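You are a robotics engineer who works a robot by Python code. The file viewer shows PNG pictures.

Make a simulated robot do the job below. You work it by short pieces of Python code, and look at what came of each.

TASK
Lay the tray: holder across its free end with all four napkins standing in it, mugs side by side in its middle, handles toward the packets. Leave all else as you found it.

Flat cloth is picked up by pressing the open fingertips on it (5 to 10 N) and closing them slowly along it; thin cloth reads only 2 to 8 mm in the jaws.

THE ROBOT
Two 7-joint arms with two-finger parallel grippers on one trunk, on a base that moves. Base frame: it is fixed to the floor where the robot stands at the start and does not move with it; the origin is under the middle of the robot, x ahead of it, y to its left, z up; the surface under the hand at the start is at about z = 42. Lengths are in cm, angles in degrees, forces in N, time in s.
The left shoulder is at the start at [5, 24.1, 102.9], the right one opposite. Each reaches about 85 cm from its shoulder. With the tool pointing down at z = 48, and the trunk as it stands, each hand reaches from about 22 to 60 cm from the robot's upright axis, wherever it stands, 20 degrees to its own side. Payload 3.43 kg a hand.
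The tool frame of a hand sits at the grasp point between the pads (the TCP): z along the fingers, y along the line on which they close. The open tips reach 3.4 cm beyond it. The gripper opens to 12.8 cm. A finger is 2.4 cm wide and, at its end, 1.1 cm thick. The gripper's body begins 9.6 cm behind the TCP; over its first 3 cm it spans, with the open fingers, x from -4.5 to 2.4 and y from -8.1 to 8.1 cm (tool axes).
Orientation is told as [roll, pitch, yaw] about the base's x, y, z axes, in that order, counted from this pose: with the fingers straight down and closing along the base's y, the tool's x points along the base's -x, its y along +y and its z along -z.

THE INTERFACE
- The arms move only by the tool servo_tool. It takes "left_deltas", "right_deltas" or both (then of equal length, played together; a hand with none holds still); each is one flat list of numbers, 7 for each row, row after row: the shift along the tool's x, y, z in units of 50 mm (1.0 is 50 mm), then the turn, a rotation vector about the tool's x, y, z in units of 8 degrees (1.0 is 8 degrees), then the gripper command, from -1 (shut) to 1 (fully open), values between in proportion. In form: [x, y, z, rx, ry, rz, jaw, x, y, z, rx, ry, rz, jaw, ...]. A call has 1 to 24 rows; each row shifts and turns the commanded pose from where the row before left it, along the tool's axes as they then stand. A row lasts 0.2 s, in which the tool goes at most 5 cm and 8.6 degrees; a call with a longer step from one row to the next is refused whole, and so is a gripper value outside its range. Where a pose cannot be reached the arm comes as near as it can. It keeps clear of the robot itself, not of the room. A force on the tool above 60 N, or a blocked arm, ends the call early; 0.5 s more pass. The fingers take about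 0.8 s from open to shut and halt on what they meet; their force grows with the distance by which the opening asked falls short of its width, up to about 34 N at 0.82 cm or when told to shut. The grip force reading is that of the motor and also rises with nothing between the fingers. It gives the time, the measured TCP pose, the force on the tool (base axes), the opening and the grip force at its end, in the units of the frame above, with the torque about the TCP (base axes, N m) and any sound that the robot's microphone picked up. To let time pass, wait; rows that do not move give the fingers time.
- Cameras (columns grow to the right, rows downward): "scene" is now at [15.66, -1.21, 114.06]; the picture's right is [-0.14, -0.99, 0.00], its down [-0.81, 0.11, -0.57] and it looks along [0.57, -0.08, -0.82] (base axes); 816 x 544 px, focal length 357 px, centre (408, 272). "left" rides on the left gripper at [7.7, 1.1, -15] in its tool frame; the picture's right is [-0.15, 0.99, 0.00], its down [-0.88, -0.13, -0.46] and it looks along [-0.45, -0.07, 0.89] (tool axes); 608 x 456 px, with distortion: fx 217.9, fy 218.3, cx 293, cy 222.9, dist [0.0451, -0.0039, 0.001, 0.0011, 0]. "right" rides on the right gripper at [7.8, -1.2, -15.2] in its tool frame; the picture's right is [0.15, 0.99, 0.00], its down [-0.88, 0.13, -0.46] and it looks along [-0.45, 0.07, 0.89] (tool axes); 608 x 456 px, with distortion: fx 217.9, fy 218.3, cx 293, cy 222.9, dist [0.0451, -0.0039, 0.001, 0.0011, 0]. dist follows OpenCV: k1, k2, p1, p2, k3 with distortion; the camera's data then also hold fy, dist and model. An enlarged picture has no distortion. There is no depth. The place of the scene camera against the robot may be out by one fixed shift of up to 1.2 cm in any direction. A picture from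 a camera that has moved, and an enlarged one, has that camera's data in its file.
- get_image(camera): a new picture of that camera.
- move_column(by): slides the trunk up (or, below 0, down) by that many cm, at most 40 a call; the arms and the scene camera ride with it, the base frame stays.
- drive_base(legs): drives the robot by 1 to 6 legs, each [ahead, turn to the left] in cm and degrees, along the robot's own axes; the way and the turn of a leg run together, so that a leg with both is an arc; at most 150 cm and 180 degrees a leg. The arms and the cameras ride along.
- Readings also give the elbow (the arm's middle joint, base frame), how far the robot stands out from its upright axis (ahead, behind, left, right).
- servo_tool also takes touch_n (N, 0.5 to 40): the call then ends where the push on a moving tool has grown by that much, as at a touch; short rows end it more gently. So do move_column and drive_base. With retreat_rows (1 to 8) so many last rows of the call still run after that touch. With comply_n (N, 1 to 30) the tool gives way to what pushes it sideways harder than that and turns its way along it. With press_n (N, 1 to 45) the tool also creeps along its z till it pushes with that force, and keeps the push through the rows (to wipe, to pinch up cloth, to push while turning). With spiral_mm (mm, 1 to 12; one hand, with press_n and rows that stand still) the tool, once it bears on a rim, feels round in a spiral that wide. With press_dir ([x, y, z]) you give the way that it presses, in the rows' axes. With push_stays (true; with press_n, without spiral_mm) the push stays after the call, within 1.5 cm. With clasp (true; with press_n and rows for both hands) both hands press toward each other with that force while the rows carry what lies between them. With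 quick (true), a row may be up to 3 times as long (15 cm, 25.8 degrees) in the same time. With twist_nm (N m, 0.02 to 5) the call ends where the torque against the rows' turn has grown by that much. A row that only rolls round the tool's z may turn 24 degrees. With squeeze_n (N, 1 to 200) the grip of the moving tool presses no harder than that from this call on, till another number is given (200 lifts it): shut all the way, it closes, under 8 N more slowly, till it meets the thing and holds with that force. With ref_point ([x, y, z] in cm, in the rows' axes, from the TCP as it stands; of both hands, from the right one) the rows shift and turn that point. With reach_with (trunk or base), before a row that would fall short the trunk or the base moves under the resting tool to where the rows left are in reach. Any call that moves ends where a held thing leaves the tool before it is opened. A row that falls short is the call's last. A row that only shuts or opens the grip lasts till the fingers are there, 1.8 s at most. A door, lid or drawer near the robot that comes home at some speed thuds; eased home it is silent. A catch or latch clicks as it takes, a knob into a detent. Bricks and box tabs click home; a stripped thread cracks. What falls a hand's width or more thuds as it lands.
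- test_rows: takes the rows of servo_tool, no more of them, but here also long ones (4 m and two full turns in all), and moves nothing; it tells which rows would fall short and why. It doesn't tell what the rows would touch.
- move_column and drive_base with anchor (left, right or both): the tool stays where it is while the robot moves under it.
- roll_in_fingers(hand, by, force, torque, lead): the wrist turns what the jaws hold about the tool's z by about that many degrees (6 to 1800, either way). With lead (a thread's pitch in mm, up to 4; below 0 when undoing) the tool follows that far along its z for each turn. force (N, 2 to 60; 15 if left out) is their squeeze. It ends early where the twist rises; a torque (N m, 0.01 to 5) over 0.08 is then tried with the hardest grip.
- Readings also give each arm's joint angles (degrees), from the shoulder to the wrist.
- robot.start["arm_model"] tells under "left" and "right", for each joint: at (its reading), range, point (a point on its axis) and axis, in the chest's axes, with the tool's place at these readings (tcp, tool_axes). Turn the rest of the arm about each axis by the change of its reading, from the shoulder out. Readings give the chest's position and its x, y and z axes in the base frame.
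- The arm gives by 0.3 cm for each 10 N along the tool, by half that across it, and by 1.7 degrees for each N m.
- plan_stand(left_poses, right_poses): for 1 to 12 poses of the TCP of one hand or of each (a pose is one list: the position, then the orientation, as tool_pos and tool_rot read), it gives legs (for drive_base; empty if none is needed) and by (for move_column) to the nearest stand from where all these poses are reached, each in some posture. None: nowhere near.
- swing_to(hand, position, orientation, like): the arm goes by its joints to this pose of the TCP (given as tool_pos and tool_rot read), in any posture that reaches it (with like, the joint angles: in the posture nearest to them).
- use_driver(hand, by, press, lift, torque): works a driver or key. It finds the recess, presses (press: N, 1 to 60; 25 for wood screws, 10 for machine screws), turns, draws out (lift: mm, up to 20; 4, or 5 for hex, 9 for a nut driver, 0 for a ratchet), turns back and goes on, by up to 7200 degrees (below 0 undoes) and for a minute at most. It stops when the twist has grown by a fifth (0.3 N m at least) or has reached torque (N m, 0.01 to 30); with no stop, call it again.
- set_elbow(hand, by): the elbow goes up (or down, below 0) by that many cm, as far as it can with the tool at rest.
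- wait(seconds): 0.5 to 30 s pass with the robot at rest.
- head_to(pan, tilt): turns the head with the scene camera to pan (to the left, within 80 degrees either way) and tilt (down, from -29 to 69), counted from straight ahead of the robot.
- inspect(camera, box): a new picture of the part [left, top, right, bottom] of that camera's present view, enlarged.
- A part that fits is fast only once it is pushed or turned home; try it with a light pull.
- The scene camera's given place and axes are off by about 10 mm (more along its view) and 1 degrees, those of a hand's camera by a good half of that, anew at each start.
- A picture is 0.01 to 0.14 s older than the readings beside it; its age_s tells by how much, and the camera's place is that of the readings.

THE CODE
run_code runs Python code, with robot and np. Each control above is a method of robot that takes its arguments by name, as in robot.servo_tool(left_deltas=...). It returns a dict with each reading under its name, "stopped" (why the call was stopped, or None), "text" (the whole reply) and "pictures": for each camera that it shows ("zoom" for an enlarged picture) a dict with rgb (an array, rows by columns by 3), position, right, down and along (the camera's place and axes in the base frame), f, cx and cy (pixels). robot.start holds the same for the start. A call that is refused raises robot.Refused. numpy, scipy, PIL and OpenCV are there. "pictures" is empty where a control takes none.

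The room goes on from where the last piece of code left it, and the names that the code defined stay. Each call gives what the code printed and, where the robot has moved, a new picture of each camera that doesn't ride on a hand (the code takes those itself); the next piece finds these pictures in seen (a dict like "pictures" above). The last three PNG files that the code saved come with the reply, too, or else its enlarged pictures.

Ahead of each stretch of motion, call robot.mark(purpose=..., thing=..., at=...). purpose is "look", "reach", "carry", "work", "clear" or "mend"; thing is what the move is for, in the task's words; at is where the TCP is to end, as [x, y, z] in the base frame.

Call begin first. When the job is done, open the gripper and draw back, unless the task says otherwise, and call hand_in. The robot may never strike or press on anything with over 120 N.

Request:
begin()

```text
The code runs in /workdir/runs/start0.
t: 0.0
left_tool_pos: [41.96, 13.34, 69.54]
left_tool_rot: [0.0, 0.1, 0.0]
left_ft_force: [0.4, -0.9, -0.1]
left_torque: [-0.01, 0.01, 0.0]
left_opening: 12.81
left_gripper_force: 0.1
left_joint angles: [40.7, 24.1, -46.2, 106.6, 48.8, -114.6, 55.3]
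left_elbow: [24.98, 35.52, 81.9]
right_tool_pos: [41.42, -14.81, 65.67]
right_tool_rot: [0.0, 0.1, 0.0]
right_ft_force: [0.4, 0.0, 0.5]
right_torque: [-0.01, 0.01, 0.01]
right_opening: 12.8
right_gripper_force: 0.1
right_joint angles: [60.3, 37.6, -78.6, 105.8, -114.3, 89.2, -114.1]
right_elbow: [27.62, -41.34, 90.23]
trunk travel left (down, up): [-20.0, 20.1]
robot x, y, heading: [0.13, 0.39, 0.2]
stands out: [46.7, 28.0, 42.4, 47.8]
chest position: [-0.05, 0.0, 102.87]
chest axes: [[1.0, 0.0, 0.0], [0.0, 1.0, 0.0], [0.0, 0.0, 1.0]]
head pan, tilt: [-8.0, 55.2]
at 0 s; pictures: scene
```

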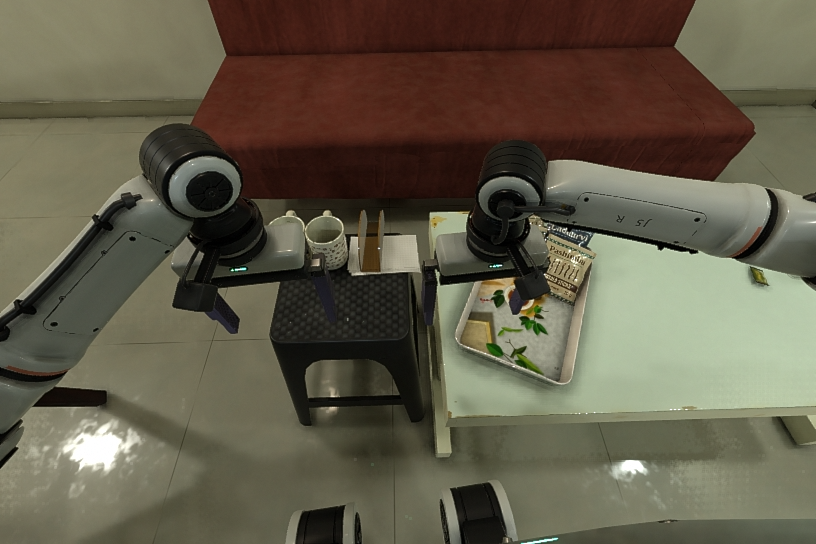

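```python
from PIL import Image
import json
def save(p,name,sc=1):
    im=Image.fromarray(p['rgb'].astype(np.uint8))
    if sc!=1: im=im.resize((int(im.width*sc),int(im.height*sc)),Image.LANCZOS)
    im.save(name)
print(robot.start.keys())
s0=robot.get_image(camera='scene')['pictures']['scene']
print({k:v for k,v in s0.items() if k!='rgb'})
z1=robot.inspect(camera='scene',box=[260,180,440,300])['pictures']['zoom']
print({k:v for k,v in z1.items() if k!='rgb'},z1['rgb'].shape)
save(z1,'z1.png')
l0=robot.get_image(camera='left')['pictures']['left']
r0=robot.get_image(camera='right')['pictures']['right']
print({k:v for k,v in l0.items() if k!='rgb'})
print({k:v for k,v in r0.items() if k!='rgb'})
save(l0,'l0.png',2);save(r0,'r0.png',2)
```

```text
dict_keys(['stopped', 'text', 't', 'left_tool_pos', 'left_tool_rot', 'left_ft_force', 'left_torque', 'left_opening', 'left_gripper_force', 'left_joint angles', 'left_elbow', 'right_tool_pos', 'right_tool_rot', 'right_ft_force', 'right_torque', 'right_opening', 'right_gripper_force', 'right_joint angles', 'right_elbow', 'trunk travel left (down, up)', 'robot x, y, heading', 'stands out', 'chest position', 'chest axes', 'head pan, tilt', 'pictures', 'arm_model'])
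{'position': array([ 15.66,  -1.21, 114.06]), 'right': array([-0.1387, -0.9903,  0.    ]), 'down': array([-0.8132,  0.1139, -0.5708]), 'along': array([ 0.5653, -0.0792, -0.8211]), 'f': 356.7, 'cx': 408.0, 'cy': 272.0, 'age_s': 0.025}
{'position': array([ 15.66,  -1.21, 114.06]), 'right': array([-0.1387, -0.9903,  0.    ]), 'down': array([-0.8132,  0.1139, -0.5708]), 'along': array([ 0.5653, -0.0792, -0.8211]), 'f': 1616.9, 'cx': 670.9, 'cy': 417.1, 'age_s': 0.025} (544, 816, 3)
{'position': array([34.32, 14.56, 84.52]), 'right': array([1.471e-01, 9.891e-01, 4.000e-04]), 'down': array([ 0.8799, -0.131 ,  0.4566]), 'along': array([ 0.4517, -0.0668, -0.8896]), 'f': 217.9, 'cx': 293.0, 'cy': 222.9, 'fy': 218.3, 'dist': array([ 0.0451, -0.0039,  0.001 ,  0.0011,  0.    ]), 'model': 'radial', 'age_s': 0.041}
{'position': array([ 33.76, -16.  ,  80.93]), 'right': array([-1.468e-01,  9.891e-01, -9.000e-04]), 'down': array([0.8804, 0.1311, 0.4558]), 'along': array([ 0.451 ,  0.0661, -0.8901]), 'f': 217.9, 'cx': 293.0, 'cy': 222.9, 'fy': 218.3, 'dist': array([ 0.0451, -0.0039,  0.001 ,  0.0011,  0.    ]), 'model': 'radial', 'age_s': 0.037}
at 0 s; pictures: z1.png, l0.png, r0.png
```

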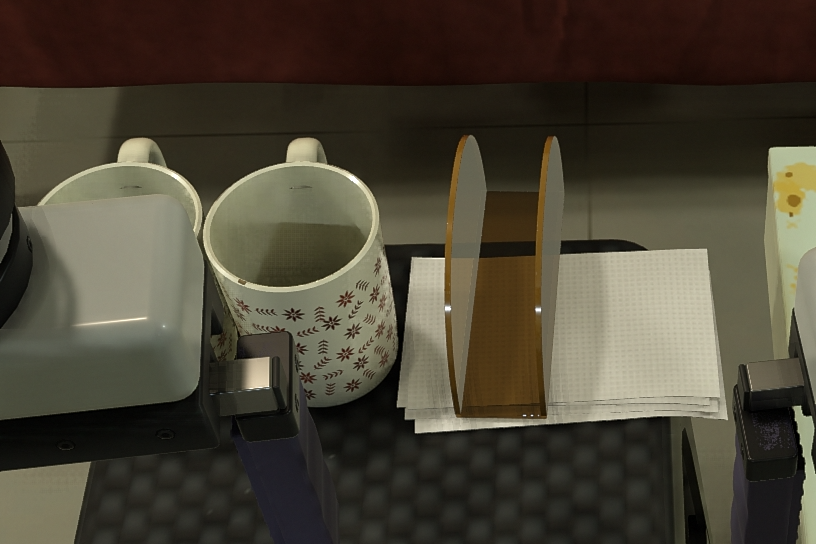

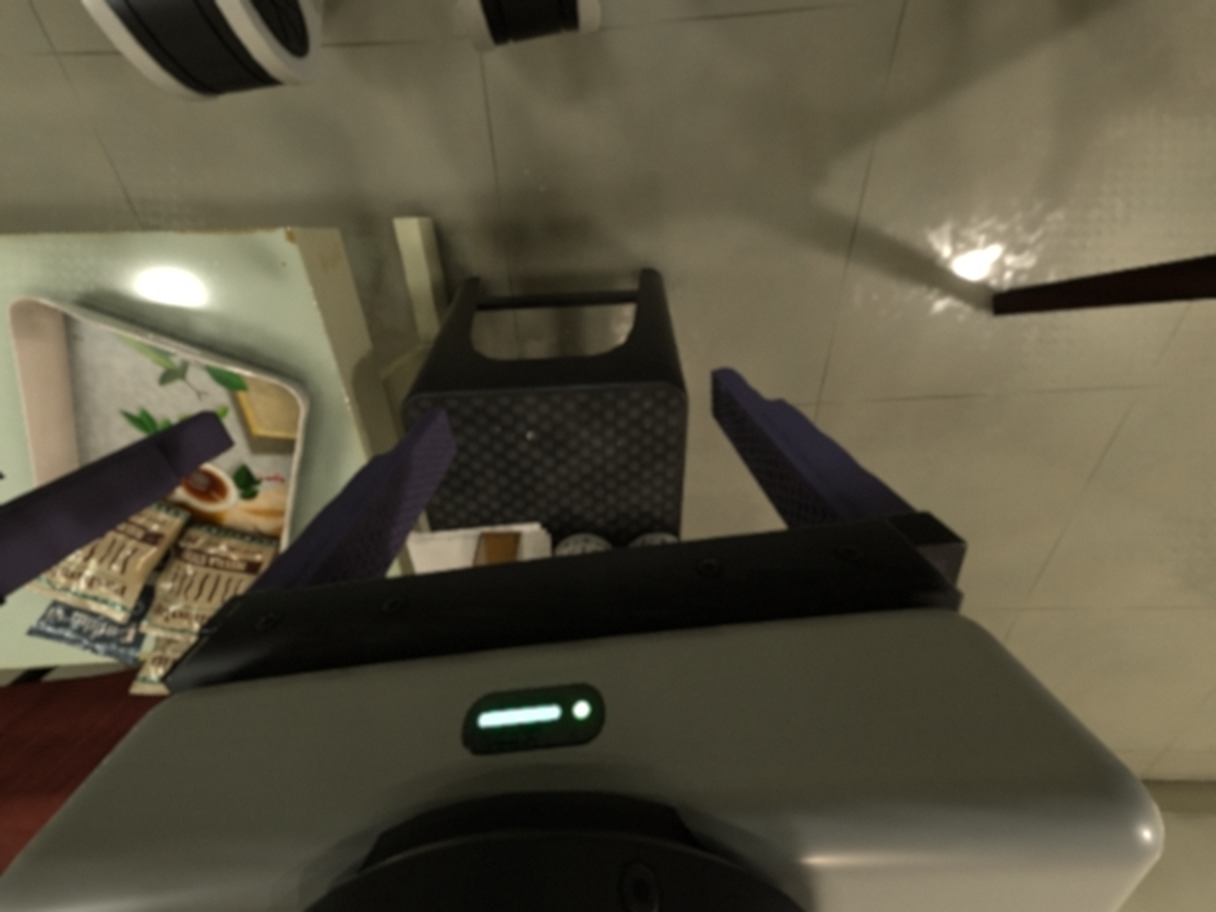

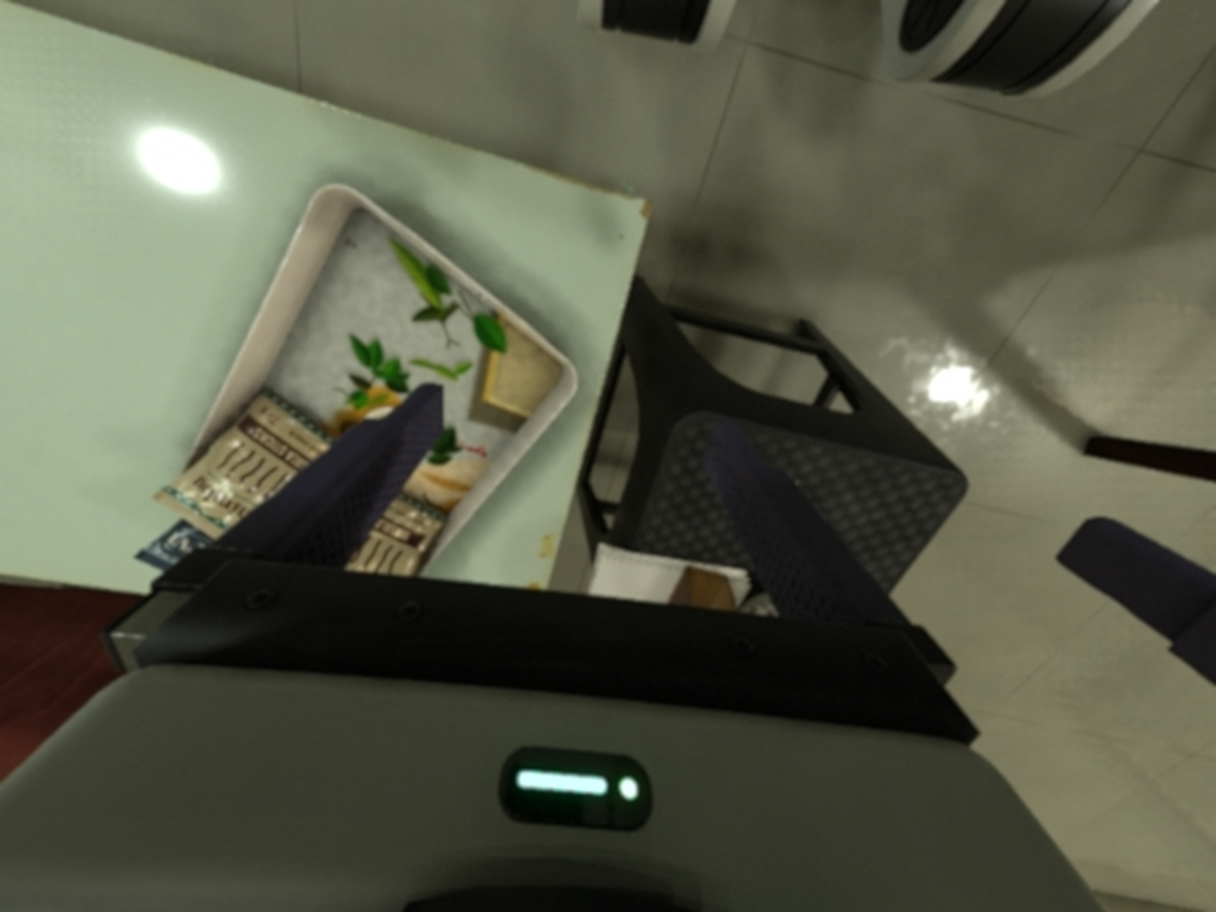

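```python
z2=robot.inspect(camera='scene',box=[420,200,660,400])['pictures']['zoom']
save(z2,'z2.png')
z3=robot.inspect(camera='scene',box=[335,200,440,290])['pictures']['zoom']
save(z3,'z3.png')
save(s0,'s0.png',2)
print(z2['rgb'].shape,z3['rgb'].shape)
print(json.dumps(robot.start['arm_model'],default=lambda o:o.tolist()))
```

```text
(544, 816, 3) (544, 816, 3)
{"left": {"at": [40.66, 24.06, -46.19, 106.56, 48.8, -114.58, 55.31], "range": [[-66.0, 170.0], [-23.0, 147.0], [-147.0, 147.0], [2.0, 144.0], [-164.0, 164.0], [-115.0, 115.0], [-172.0, 172.0]], "point": [[5.0, 17.68, 0.0], [5.0, 24.12, 0.0], [10.53, 27.91, -6.44], [24.88, 35.43, -21.02], [31.4, 28.66, -18.22], [41.95, 13.41, -9.74], [41.95, 13.41, -15.24]], "axis": [[0.0, -1.0, 0.0], [0.7585, 0.0, 0.6516], [-0.595, -0.4076, 0.6927], [-0.3635, -0.6322, -0.6843], [-0.5175, 0.7478, -0.4159], [-0.8223, -0.5691, 0.0], [0.0, 0.0, 1.0]], "slides": [false, false, false, false, false, false, false], "tcp": [41.96, 13.41, -33.34], "tool_axes": [[-1.0, 0.0, 0.0], [0.0, 1.0, 0.0], [0.0, 0.0, -1.0]]}, "right": {"at": [60.31, 37.65, -78.58, 105.76, -114.28, 89.24, -114.08], "range": [[-66.0, 170.0], [-23.0, 147.0], [-147.0, 147.0], [2.0, 144.0], [-164.0, 164.0], [-115.0, 115.0], [-172.0, 172.0]], "point": [[5.0, -17.67, 0.0], [5.0, -24.11, 0.0], [11.4, -29.8, -3.65], [27.56, -41.5, -12.41], [33.14, -33.49, -13.36], [41.46, -14.86, -13.63], [41.46, -14.86, -19.13]], "axis": [[0.0, -1.0, 0.0], [-0.4953, 0.0, -0.8687], [0.6879, -0.6108, -0.3922], [0.3805, -0.1567, 0.9114], [0.408, 0.9129, -0.0134], [-0.913, 0.4081, 0.0002], [-0.0002, 0.0001, -1.0]], "slides": [false, false, false, false, false, false, false], "tcp": [41.46, -14.86, -37.23], "tool_axes": [[-1.0, 0.0, 0.0002], [0.0, 1.0, 0.0001], [-0.0002, 0.0001, -1.0]]}}
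at 0 s; pictures: z2.png, z3.png, s0.png
```

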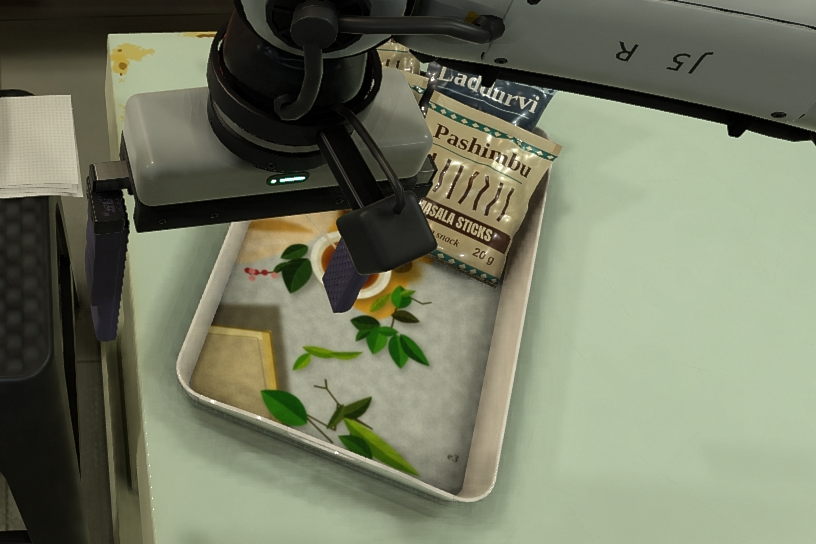

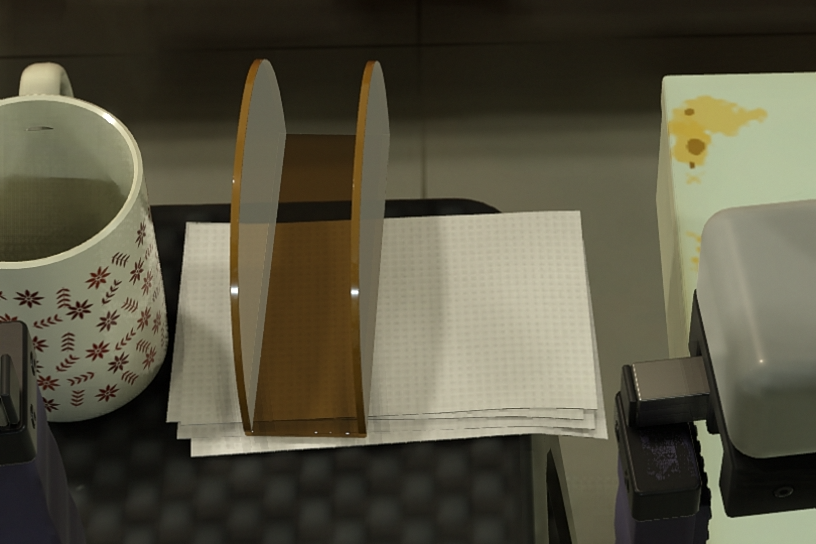

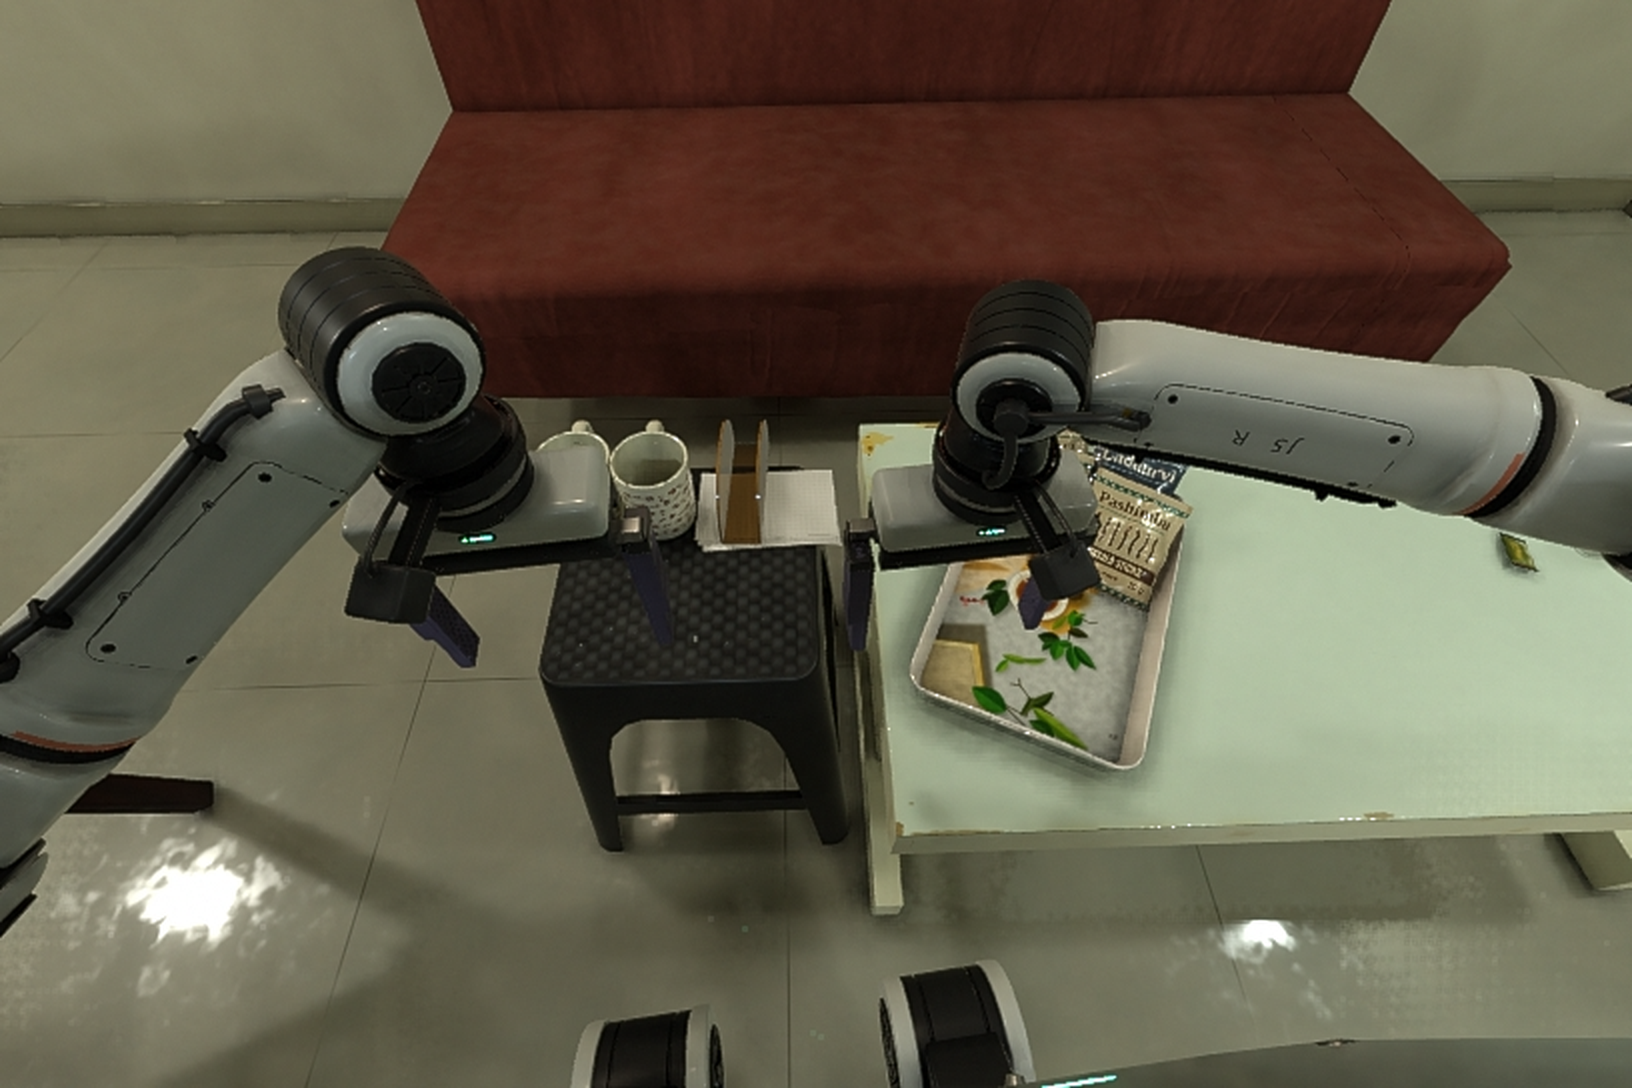

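```python
import cv2
from scipy.spatial.transform import Rotation as Rot
def ray(p,u,v):
    if 'dist' in p and p.get('dist') is not None:
        K=np.array([[p['f'],0,p['cx']],[0,p.get('fy',p['f']),p['cy']],[0,0,1]])
        xy=cv2.undistortPoints(np.array([[[u,v]]],float),K,np.array(p['dist'],float))[0,0]
    else:
        xy=((u-p['cx'])/p['f'],(v-p['cy'])/p['f'])
    d=np.array(p['along'])+xy[0]*np.array(p['right'])+xy[1]*np.array(p['down'])
    return np.array(p['position'],float),d/np.linalg.norm(d)
def onz(p,u,v,z):
    o,d=ray(p,u,v); return o+d*(z-o[2])/d[2]
def tri(*obs):
    A=np.zeros((3,3));b=np.zeros(3);R=[]
    for p,u,v in obs:
        o,d=ray(p,u,v);M=np.eye(3)-np.outer(d,d);A+=M;b+=M@o;R.append((o,M))
    X=np.linalg.solve(A,b)
    return X.round(2),[round(float(np.linalg.norm(M@(X-o))),2) for o,M in R]
def proj(p,X):
    X=np.atleast_2d(np.array(X,float))-np.array(p['position'])
    c=np.stack([X@np.array(p['right']),X@np.array(p['down']),X@np.array(p['along'])],1)
    if 'dist' in p and p.get('dist') is not None:
        K=np.array([[p['f'],0,p['cx']],[0,p.get('fy',p['f']),p['cy']],[0,0,1]])
        return cv2.projectPoints(c,np.zeros(3),np.zeros(3),K,np.array(p['dist'],float))[0][:,0]
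    return np.stack([p['cx']+p['f']*c[:,0]/c[:,2],p['cy']+p['f']*c[:,1]/c[:,2]],1)
print('table corner',tri((s0,448.5,417),(l0,143.5,114.5),(r0,325,100.5)))
print('tray NL rim',tri((s0,456,337),(l0,153,196),(r0,288,188)))
print('tray NR rim',tri((s0,568,383),(l0,9,150),(r0,165,92)))
print('napkin near right',tri((z3,607,438),(l0,203,266.5),(r0,299,271)))
print('napkin near left',tri((z3,191,456),(l0,270,261),(r0,374,285)))
print('holder base NR',tri((z3,365,437),(l0,240,266),(r0,342,283)))
zl=robot.inspect(camera='left',box=[180,170,360,305])['pictures']['zoom']; save(zl,'zl.png')
zr=robot.inspect(camera='right',box=[280,190,500,330])['pictures']['zoom']; save(zr,'zr.png')
zr2=robot.inspect(camera='right',box=[60,70,340,300])['pictures']['zoom']; save(zr2,'zr2.png')
```

```text
table corner (array([ 31.37, -11.36,  40.83]), [0.47, 0.22, 0.4])
tray NL rim (array([ 45.81, -15.37,  43.27]), [0.57, 0.56, 0.32])
tray NR rim (array([ 34.01, -35.91,  42.26]), [0.53, 0.21, 0.68])
napkin near right (array([ 62.89, -10.55,  44.61]), [0.26, 0.31, 0.28])
napkin near left (array([62.95,  5.25, 46.07]), [0.3, 0.53, 0.22])
holder base NR (array([63.02, -1.45, 46.31]), [0.08, 0.46, 0.4])
at 0 s; pictures: zl.png, zr.png, zr2.png
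```

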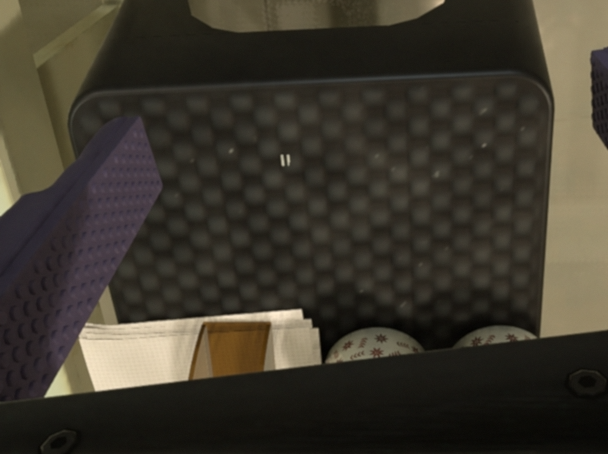

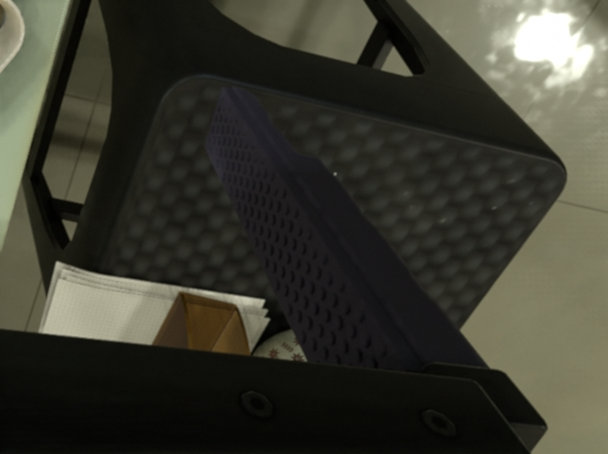

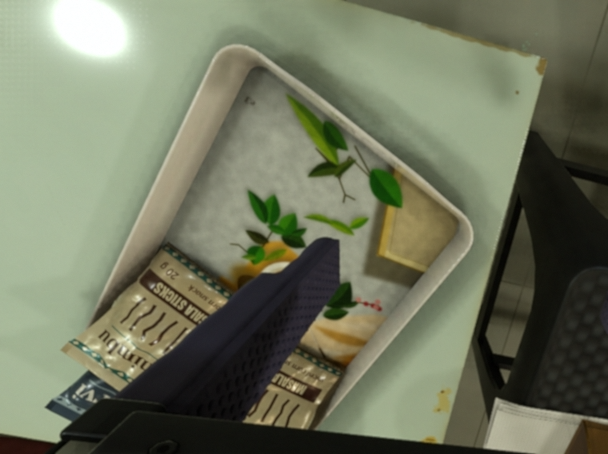

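```python
def ortho(p,z,xr,yr,res=20,grid=5):
    xs=np.arange(xr[1],xr[0],-1/res);ys=np.arange(yr[1],yr[0],-1/res)
    X,Y=np.meshgrid(xs,ys,indexing='ij')
    P=np.stack([X.ravel(),Y.ravel(),np.full(X.size,z)],1)
    uv=proj(p,P).reshape(X.shape+(2,)).astype(np.float32)
    im=cv2.remap(p['rgb'].astype(np.uint8),uv[...,0]-0.5,uv[...,1]-0.5,cv2.INTER_CUBIC)
    im=im.copy()
    if grid:
        ov=im.copy()
        for x in np.arange(np.ceil(xr[0]/grid)*grid,xr[1],grid):
            r=int((xr[1]-x)*res);cv2.line(ov,(0,r),(im.shape[1],r),(0,255,255),1);cv2.putText(im,'%g'%x,(2,r-2),0,0.5,(255,255,0),1);cv2.putText(ov,'%g'%x,(2,r-2),0,0.5,(255,255,0),1)
        for y in np.arange(np.ceil(yr[0]/grid)*grid,yr[1],grid):
            c=int((yr[1]-y)*res);cv2.line(ov,(c,0),(c,im.shape[0]),(0,255,255),1);cv2.putText(im,'%g'%y,(c+2,14),0,0.5,(255,255,0),1);cv2.putText(ov,'%g'%y,(c+2,14),0,0.5,(255,255,0),1)
        im=cv2.addWeighted(im,0.65,ov,0.35,0)
    return im
Image.fromarray(ortho(s0,45.5,(30,90),(-55,30),14)).save('o1.png')
a=ortho(z2,41.3,(28,75),(-55,-8),16);b=ortho(zr2,41.3,(28,75),(-55,-8),16)
Image.fromarray(np.hstack([a,b])).save('o2.png')
Image.fromarray(ortho(z1,45.5,(55,90),(-15,28),28)).save('o3.png')
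```

```text
at 0 s; pictures: o1.png, o2.png, o3.png
```

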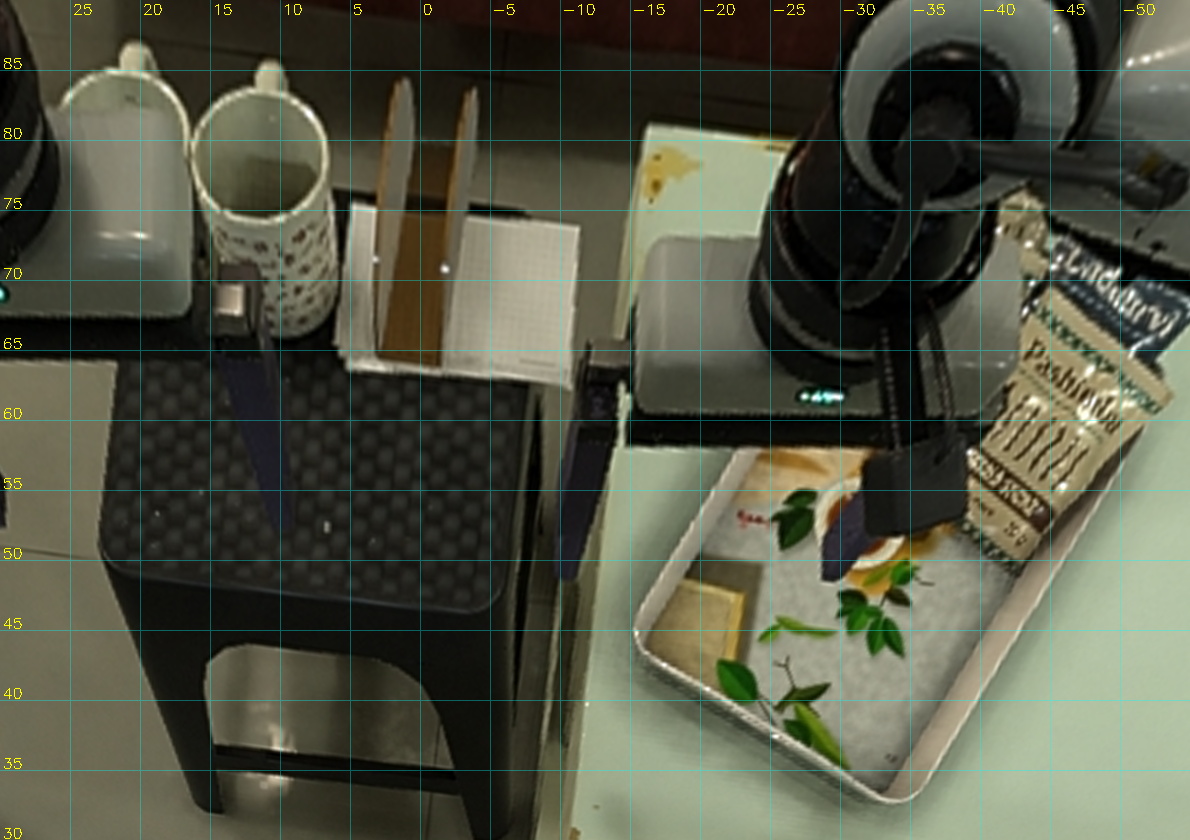

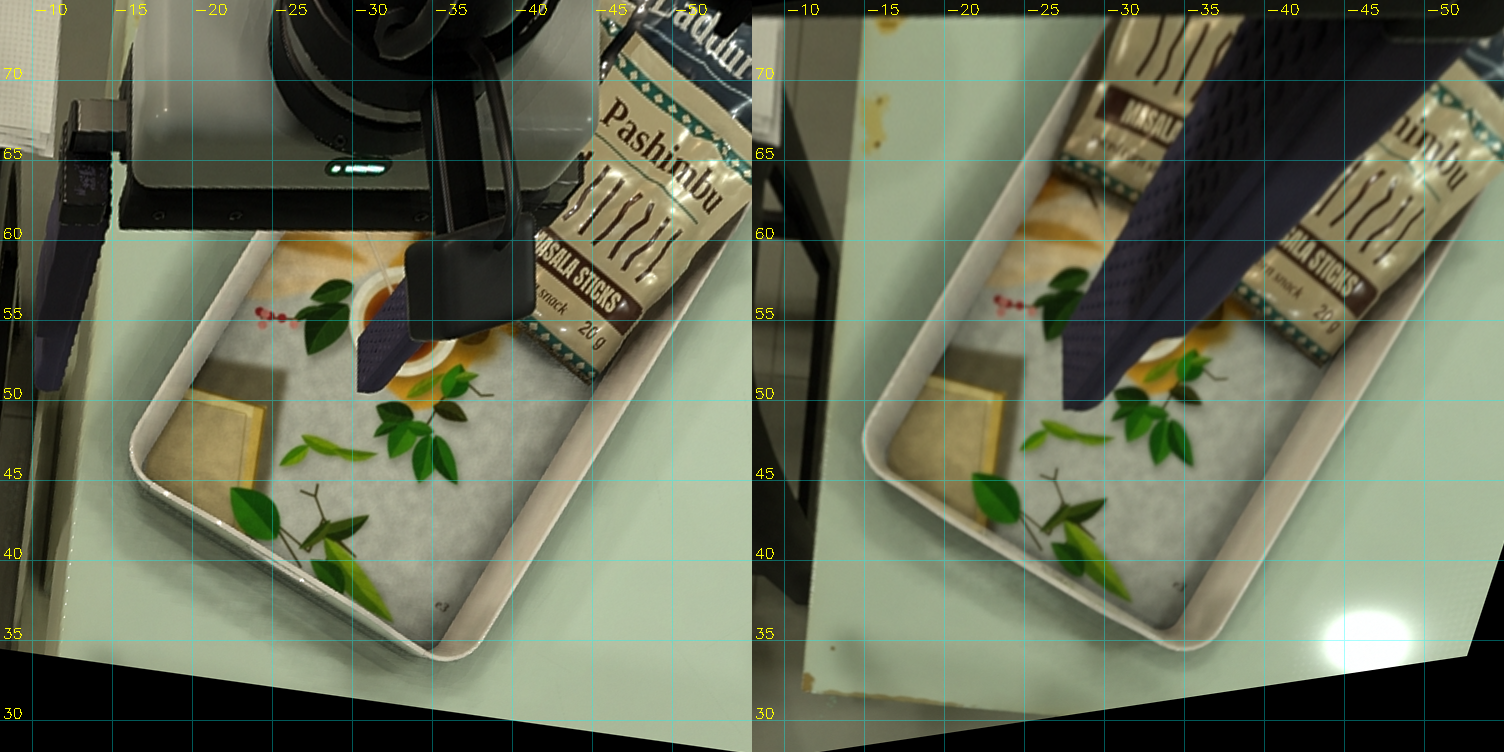

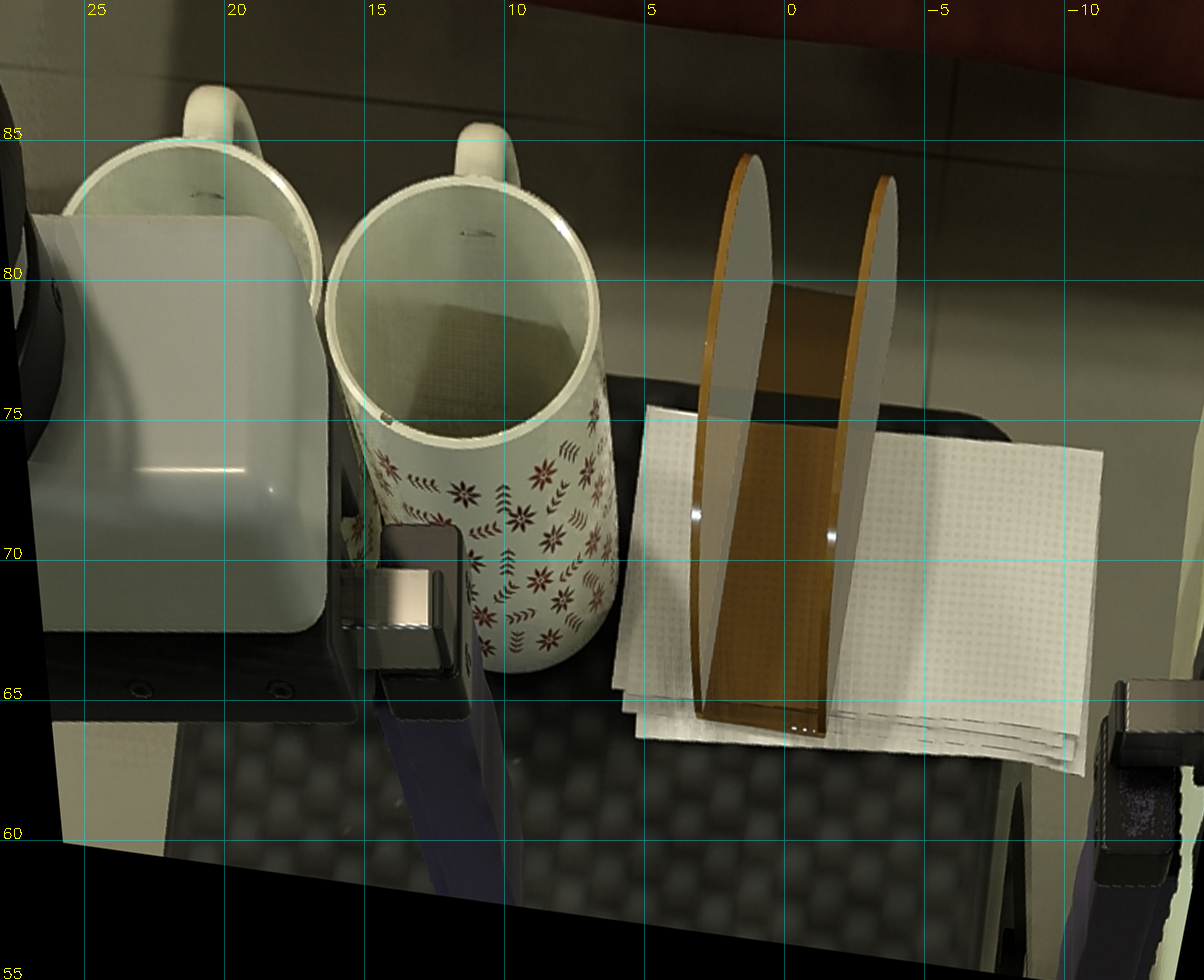

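```python
print('table foot',onz(s0,443,457,0),onz(s0,443,453,3))
print('stool legs',onz(s0,305,425,0),onz(s0,417,422,0))
print('table edge right',onz(s0,815,406,41.3), onz(s0,449,417,41.3), onz(s0,430,212,41.3))
for z in (8,12,16,20): print('wheel',z,onz(s0,495,481,z),onz(s0,350,503,z))
print('sofa',onz(s0,400,199,0),onz(s0,400,148,42))
zb=robot.inspect(camera='scene',box=[260,380,816,544])['pictures']['zoom']; save(zb,'zb.png')
zb2=robot.inspect(camera='left',box=[0,0,330,150])['pictures']['zoom']; save(zb2,'zb2.png')
zb3=robot.inspect(camera='right',box=[270,0,608,180])['pictures']['zoom']; save(zb3,'zb3.png')
print(robot.plan_stand(left_poses=[[71,18,53,0,0,0],[71,10,53,0,0,0]],right_poses=[[71,0,52,0,0,0],[43,-28,48,0,0,58]]))
```

```text
table foot [ 28.92582998 -13.18595112   0.        ] [ 29.56314884 -13.06586947   3.        ]
stool legs [43.11134776 26.14173768  0.        ] [39.28952252 -7.26045421  0.        ]
table edge right [ 22.795247  -83.1624813  41.3      ] [ 30.77589584 -11.34722377  41.3       ] [ 85.25367662 -17.20898508  41.3       ]
wheel 8 [ 20.70765114 -24.52293782   8.        ] [21.11303563 12.64804399  8.        ]
wheel 12 [ 20.5172815 -23.643702   12.       ] [20.90737711 12.12539478 12.        ]
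wheel 16 [ 20.32691185 -22.76446618  16.        ] [20.70171859 11.60274556 16.        ]
wheel 20 [ 20.13654221 -21.88523036  20.        ] [20.49606008 11.08009634 20.        ]
sofa [134.66787942 -14.21469762   0.        ] [114.15577055 -12.38748513  42.        ]
{'stopped': None, 'text': 'legs: None\nby: None', 'legs': None, 'by': None, 'pictures': {}}
at 0 s; pictures: scene, zb.png, zb2.png, zb3.png
```

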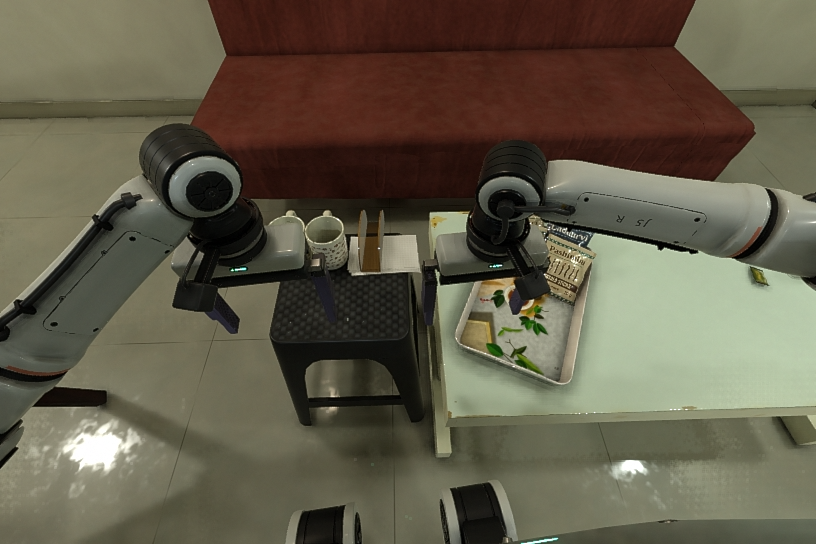

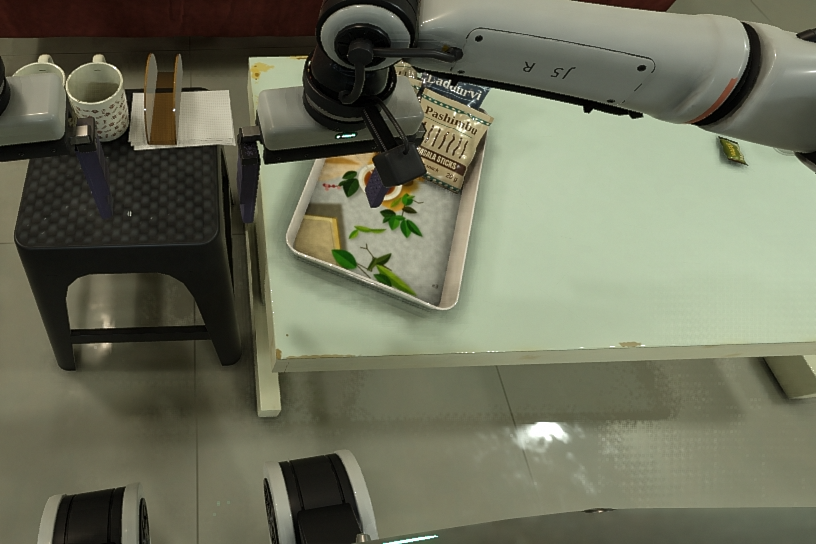

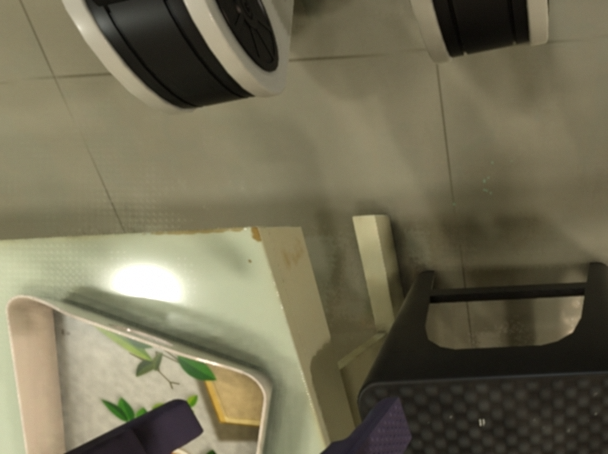

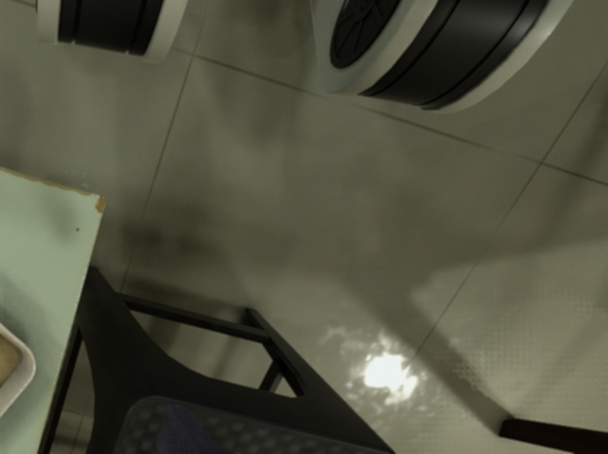

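```python
print(tri((s0,472,485),(l0,115,48),(r0,328,21)))
print(tri((s0,323,508),(l0,265,19),(r0,505,43)))
for P in ([[71,0,52,0,-35,0]],[[71,0,52,0,-45,0]],[[71,0,52,0,0,0]]):
    print(P,robot.plan_stand(right_poses=P)['text'])
for P in ([[71,10,53,0,0,0]],[[71,10,53,0,-30,0]],[[72,18,53,0,0,0]]):
    print(P,robot.plan_stand(left_poses=P)['text'])
print(Rot.from_euler('xyz',[0,-35,0],degrees=True).apply([0,0,-1]))
```

```text
(array([ 20.67, -13.42,  36.64]), [1.41, 0.81, 1.18])
(array([20.75, 12.9 , 38.84]), [1.38, 1.19, 0.7])
[[71, 0, 52, 0, -35, 0]] legs: [[0.0, 63.4], [16.77, 0.0], [0.0, -63.4]]
by: -20.0
[[71, 0, 52, 0, -45, 0]] legs: [[0.0, 63.4], [16.77, 0.0], [0.0, -63.4]]
by: -10.0
[[71, 0, 52, 0, 0, 0]] legs: [[0.0, 63.4], [16.77, 0.0], [0.0, -33.4]]
by: -20.0
[[71, 10, 53, 0, 0, 0]] legs: [[0.0, -60.0]]
by: -20.0
[[71, 10, 53, 0, -30, 0]] legs: [[0.0, -30.0]]
by: -10.0
[[72, 18, 53, 0, 0, 0]] legs: [[0.0, 63.4], [16.77, 0.0], [0.0, -123.4]]
by: 0.0
[ 0.57357644  0.         -0.81915204]
at 0 s; pictures: scene
```

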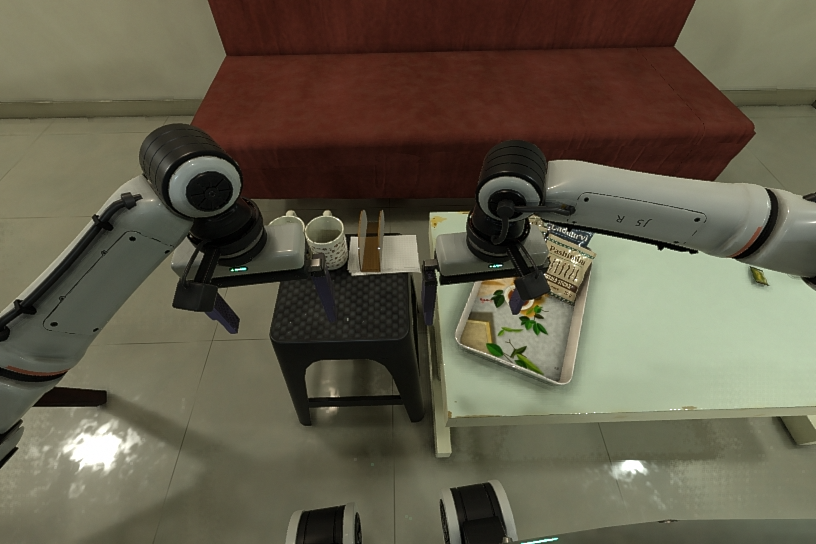

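```python
zh=robot.inspect(camera='scene',box=[325,200,425,280])['pictures']['zoom']
A=onz(z3,245,434,45.7);B=onz(z3,286,133,46.0); A2=onz(z3,251,431,46.0)
C=onz(z3,366,437,45.7);D=onz(z3,389,135,45.7)
print(A,A2,B,C,D)
d=(B-A2);d[2]=0;d/=np.linalg.norm(d);n=np.array([-d[1],d[0],0]);print(np.degrees(np.arctan2(d[1],d[0])),np.degrees(np.arctan2((D-C)[1],(D-C)[0])),(A-C)@n)
for u,v in [(260,59),(248,80),(240,120),(233,180),(231,240),(231,290),(234,350),(240,400),(245,434)]:
    o,r=ray(z3,u,v);t=((A-o)@n)/(r@n);P=o+t*r;print(((P-A)@d).round(1),P.round(1))
# mug 1 rim (z1 pixels), and its foot
rim=[(205,232),(380,215),(295,160),(288,291),(230,181),(355,176),(228,277),(355,266)]
def fitc(P):
    P=np.array(P)[:,:2];M=np.c_[2*P,np.ones(len(P))];s=np.linalg.lstsq(M,(P**2).sum(1),rcond=None)[0];r=np.sqrt(s[2]+s[0]**2+s[1]**2);return s[:2].round(2),r.round(2),(np.linalg.norm(P-s[:2],axis=1)-r).std().round(2)
for z in (53,54,55,56): print(z,fitc([onz(z1,u,v,z) for u,v in rim]),fitc([onz(z1,u,v,z) for u,v in [(40,205),(75,173),(130,162),(175,174),(197,196),(201,225)]]))
print('foot',fitc([onz(z1,u,v,45.5) for u,v in [(312,406),(340,404),(365,394),(385,377),(396,355)]]))
for z in (53,54): print('handle',onz(z1,305,140,z),onz(z1,137,140,z))
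save(zh,'zh.png')
```

```text
[64.31677743  3.16440412 45.7       ] [64.21205463  2.90751358 46.        ] [79.49730498  0.42351585 46.        ] [63.52786191 -1.45127312 45.7       ] [79.05256213 -3.92182406 45.7       ]
-9.230414156402988 -9.042046607472297 4.682456143395066
13.5 [77.6  1.  52.3]
10.6 [74.8  1.5 54.2]
8.1 [72.3  1.9 54.6]
5.3 [69.5  2.3 54.4]
3.3 [67.6  2.6 53.4]
1.9 [66.2  2.9 52.1]
0.7 [65.   3.  50.1]
0.2 [64.5  3.1 47.6]
0.0 [64.3  3.2 45.7]
53 (array([72.06, 10.11]), np.float64(4.4), np.float64(0.08)) (array([73.22, 18.92]), np.float64(4.3), np.float64(0.07))
54 (array([71.14,  9.92]), np.float64(4.32), np.float64(0.08)) (array([72.27, 18.59]), np.float64(4.23), np.float64(0.07))
55 (array([70.21,  9.74]), np.float64(4.25), np.float64(0.08)) (array([71.33, 18.26]), np.float64(4.16), np.float64(0.07))
56 (array([69.29,  9.55]), np.float64(4.18), np.float64(0.08)) (array([70.39, 17.93]), np.float64(4.09), np.float64(0.07))
foot (array([69.67,  9.62]), np.float64(3.65), np.float64(0.0))
handle [77.79836694  9.37492527 53.        ] [79.01498493 18.06141982 53.        ]
handle [76.78070617  9.20157242 54.        ] [77.97739919 17.74580535 54.        ]
at 0 s; pictures: zh.png
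```

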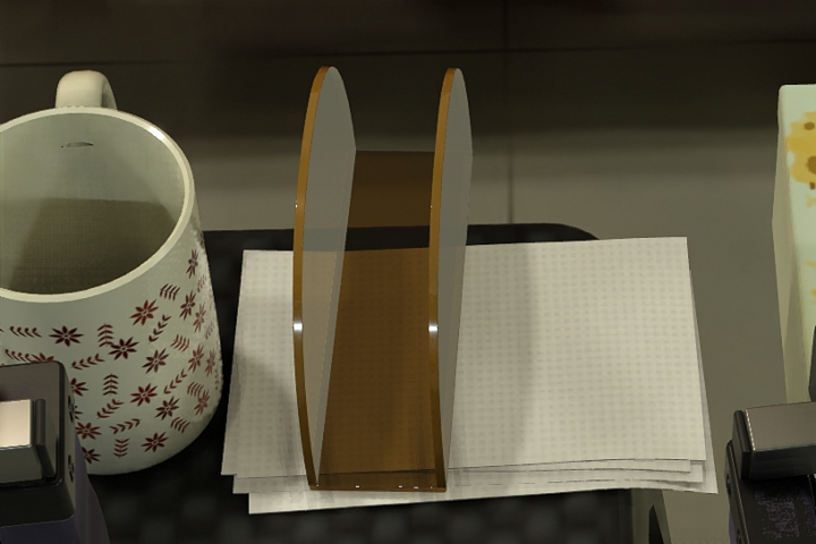

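```python
from scipy.optimize import least_squares
AM=robot.start['arm_model']
R0=np.diag([-1.,1,-1])
def Rtool(rpy): return Rot.from_euler('xyz',rpy,degrees=True).as_matrix()@R0
def rpy_of(R): return Rot.from_matrix(R@R0.T).as_euler('xyz',degrees=True)
def Rz(a): return Rot.from_euler('z',a,degrees=True).as_matrix()
def fk(h,q):
    m=AM[h];R=np.eye(3);t=np.zeros(3);pts=[]
    for i in range(7):
        p=np.array(m['point'][i]);a=np.array(m['axis'][i]);a=a/np.linalg.norm(a)
        pts.append(R@p+t)
        Ri=Rot.from_rotvec(a*np.radians(q[i]-m['at'][i])).as_matrix()
        t=t+R@(p-Ri@p);R=R@Ri
    return R@np.array(m['tcp'])+t,R@np.array(m['tool_axes']).T,pts
def ik(h,P,R,stand=(0,0,0,102.87),q0=None,w=0.01):
    m=AM[h];rg=np.array(m['range']);q0=np.array(m['at'] if q0 is None else q0,float)
    Rc=Rz(stand[2]);c=np.array([stand[0],stand[1],stand[3]])
    Pl=Rc.T@(np.array(P)-c);Rl=Rc.T@R
    def f(q):
        p,r,_=fk(h,q);return np.r_[p-Pl,Rot.from_matrix(r@Rl.T).as_rotvec()*30,w*(q-q0)*0.3]
    s=least_squares(f,np.clip(q0,rg[:,0]+2.1,rg[:,1]-2.1),bounds=(rg[:,0]+2,rg[:,1]-2))
    e=f(s.x);return s.x.round(0),round(float(np.linalg.norm(e[:6])),2),(Rc@fk(h,s.x)[2][3]+c).round(0)
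def Rdir(yaw,tilt,roll=0):
    # tool leaning 'tilt' from straight down toward heading yaw, closing axis level; then roll about tool z
    return Rz(yaw)@Rot.from_euler('y',-tilt,degrees=True).as_matrix()@R0@Rz(roll)
for st in [(0,0,0,83),(5,0,0,83),(5,0,0,90),(0,0,15,83),(5,0,10,88)]:
    print(st)
    for tl in (30,45):
        print(' hold',tl,ik('right',[70,-0.2,52],Rdir(-9,tl),st),ik('right',[42,-29.5,48],Rdir(58,tl),st))
    for ro in (90,-90):
        print(' nap',ro,ik('right',[64,-11,47],Rdir(45,60,ro),st))
    print(' napplace',ik('right',[39,-35,50],Rdir(58,45),st))
print(Rdir(45,60,90).round(2))
```

```text
(0, 0, 0, 83)
 hold 30 (array([  77.,  -12.,  -85.,   28., -128.,   64., -124.]), 0.01, array([ 34., -16.,  77.])) (array([ 108.,   69., -145.,  121., -119.,   25., -170.]), 5.31, array([ 17., -53.,  85.]))
 hold 45 (array([  73.,   -3.,  -89.,   49., -148.,   64., -103.]), 0.0, array([ 35., -20.,  74.])) (array([  99.,   76., -145.,  116., -129.,    3., -170.]), 5.6, array([ 14., -54.,  83.]))
 nap 90 (array([  40.,   33.,  -53.,   75., -103.,   27., -121.]), 0.0, array([ 23., -40.,  63.]))
 nap -90 (array([  96.,   21., -140.,   72., -162.,   -4., -170.]), 8.2, array([ 34., -34.,  85.]))
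 napplace (array([  94.,   82., -145.,  104., -162.,  -20., -144.]), 8.34, array([ 10., -55.,  82.]))
(5, 0, 0, 83)
 hold 30 (array([  75.,   -0.,  -84.,   56., -134.,   74., -110.]), 0.0, array([ 40., -22.,  75.])) (array([ 107.,   77., -145.,  128., -124.,   30., -170.]), 5.06, array([ 18., -54.,  84.]))
 hold 45 (array([  71.,    3.,  -88.,   68., -153.,   74.,  -96.]), 0.0, array([ 39., -24.,  73.])) (array([  97.,   84., -145.,  122., -136.,    4., -170.]), 5.57, array([ 15., -55.,  82.]))
 nap 90 (array([  35.,   39.,  -54.,   89., -115.,   25., -107.]), 0.0, array([ 25., -43.,  63.]))
 nap -90 (array([ 101.,   25., -141.,   87., -162.,    6., -170.]), 9.33, array([ 38., -36.,  87.]))
 napplace (array([ -21.,  113.,  -35.,  115., -162.,  -26., -138.]), 0.01, array([ 15., -53.,  93.]))
(5, 0, 0, 90)
 hold 30 (array([  69.,   -3.,  -87.,   47., -137.,   66., -110.]), 0.0, array([ 39., -20.,  79.])) (array([  95.,   72., -145.,  117., -129.,   16., -170.]), 2.85, array([ 21., -53.,  89.]))
 hold 45 (array([  65.,   -0.,  -92.,   58., -158.,   66.,  -93.]), 0.0, array([ 38., -22.,  77.])) (array([  88.,   76., -145.,  107., -162.,  -13., -143.]), 1.22, array([ 19., -54.,  88.]))
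 nap 90 (array([  31.,   34.,  -55.,   77., -100.,   18., -127.]), 0.0, array([ 25., -40.,  68.]))
 nap -90 (array([  91.,   19., -141.,   74., -162.,    2., -170.]), 11.12, array([ 40., -33.,  89.]))
 napplace (array([  85.,   84., -145.,  103., -162.,  -21., -150.]), 4.31, array([ 14., -55.,  88.]))
(0, 0, 15, 83)
 hold 30 (array([  73.,   20.,  -80.,   64., -134.,   76., -108.]), 0.0, array([ 41., -23.,  75.])) (array([ -22.,  119.,  -36.,  121., -158.,   -8., -127.]), 0.01, array([ 25., -47.,  95.]))
 hold 45 (array([  69.,   22.,  -84.,   74., -153.,   76.,  -95.]), 0.0, array([ 40., -24.,  73.])) (array([  10.,  106.,  -66.,  115., -162.,  -18., -136.]), 0.01, array([ 19., -51.,  90.]))
 nap 90 (array([  29.,   57.,  -52.,   91., -112.,   15.,  -99.]), 0.0, array([ 27., -44.,  68.]))
 nap -90 (array([ 104.,   42., -145.,   89., -162.,    6., -170.]), 10.07, array([ 39., -35.,  87.]))
 napplace (array([  19.,  113.,  -79.,  113., -162.,  -30., -139.]), 0.01, array([ 16., -51.,  93.]))
(5, 0, 10, 88)
 hold 30 (array([  68.,   15.,  -83.,   68., -140.,   75., -102.]), 0.0, array([ 43., -24.,  77.])) (array([ -37.,  110.,  -23.,  121., -148.,   -0., -146.]), 0.01, array([ 27., -50.,  95.]))
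 hold 45 (array([  64.,   16.,  -87.,   76., -159.,   76.,  -90.]), 0.0, array([ 42., -25.,  75.])) (array([   5.,   97.,  -65.,  114., -162.,  -14., -145.]), 0.02, array([ 20., -53.,  90.]))
 nap 90 (array([  22.,   49.,  -50.,   90., -117.,   14., -104.]), 0.0, array([ 27., -43.,  68.]))
 nap -90 (array([  98.,   35., -144.,   90., -162.,   10., -170.]), 11.87, array([ 43., -35.,  90.]))
 napplace (array([  19.,  105.,  -83.,  112., -162.,  -26., -147.]), 0.01, array([ 18., -53.,  94.]))
[[-0.71  0.35  0.61]
 [ 0.71  0.35  0.61]
 [-0.    0.87 -0.5 ]]
at 0 s; pictures: none, as the robot has not moved
```

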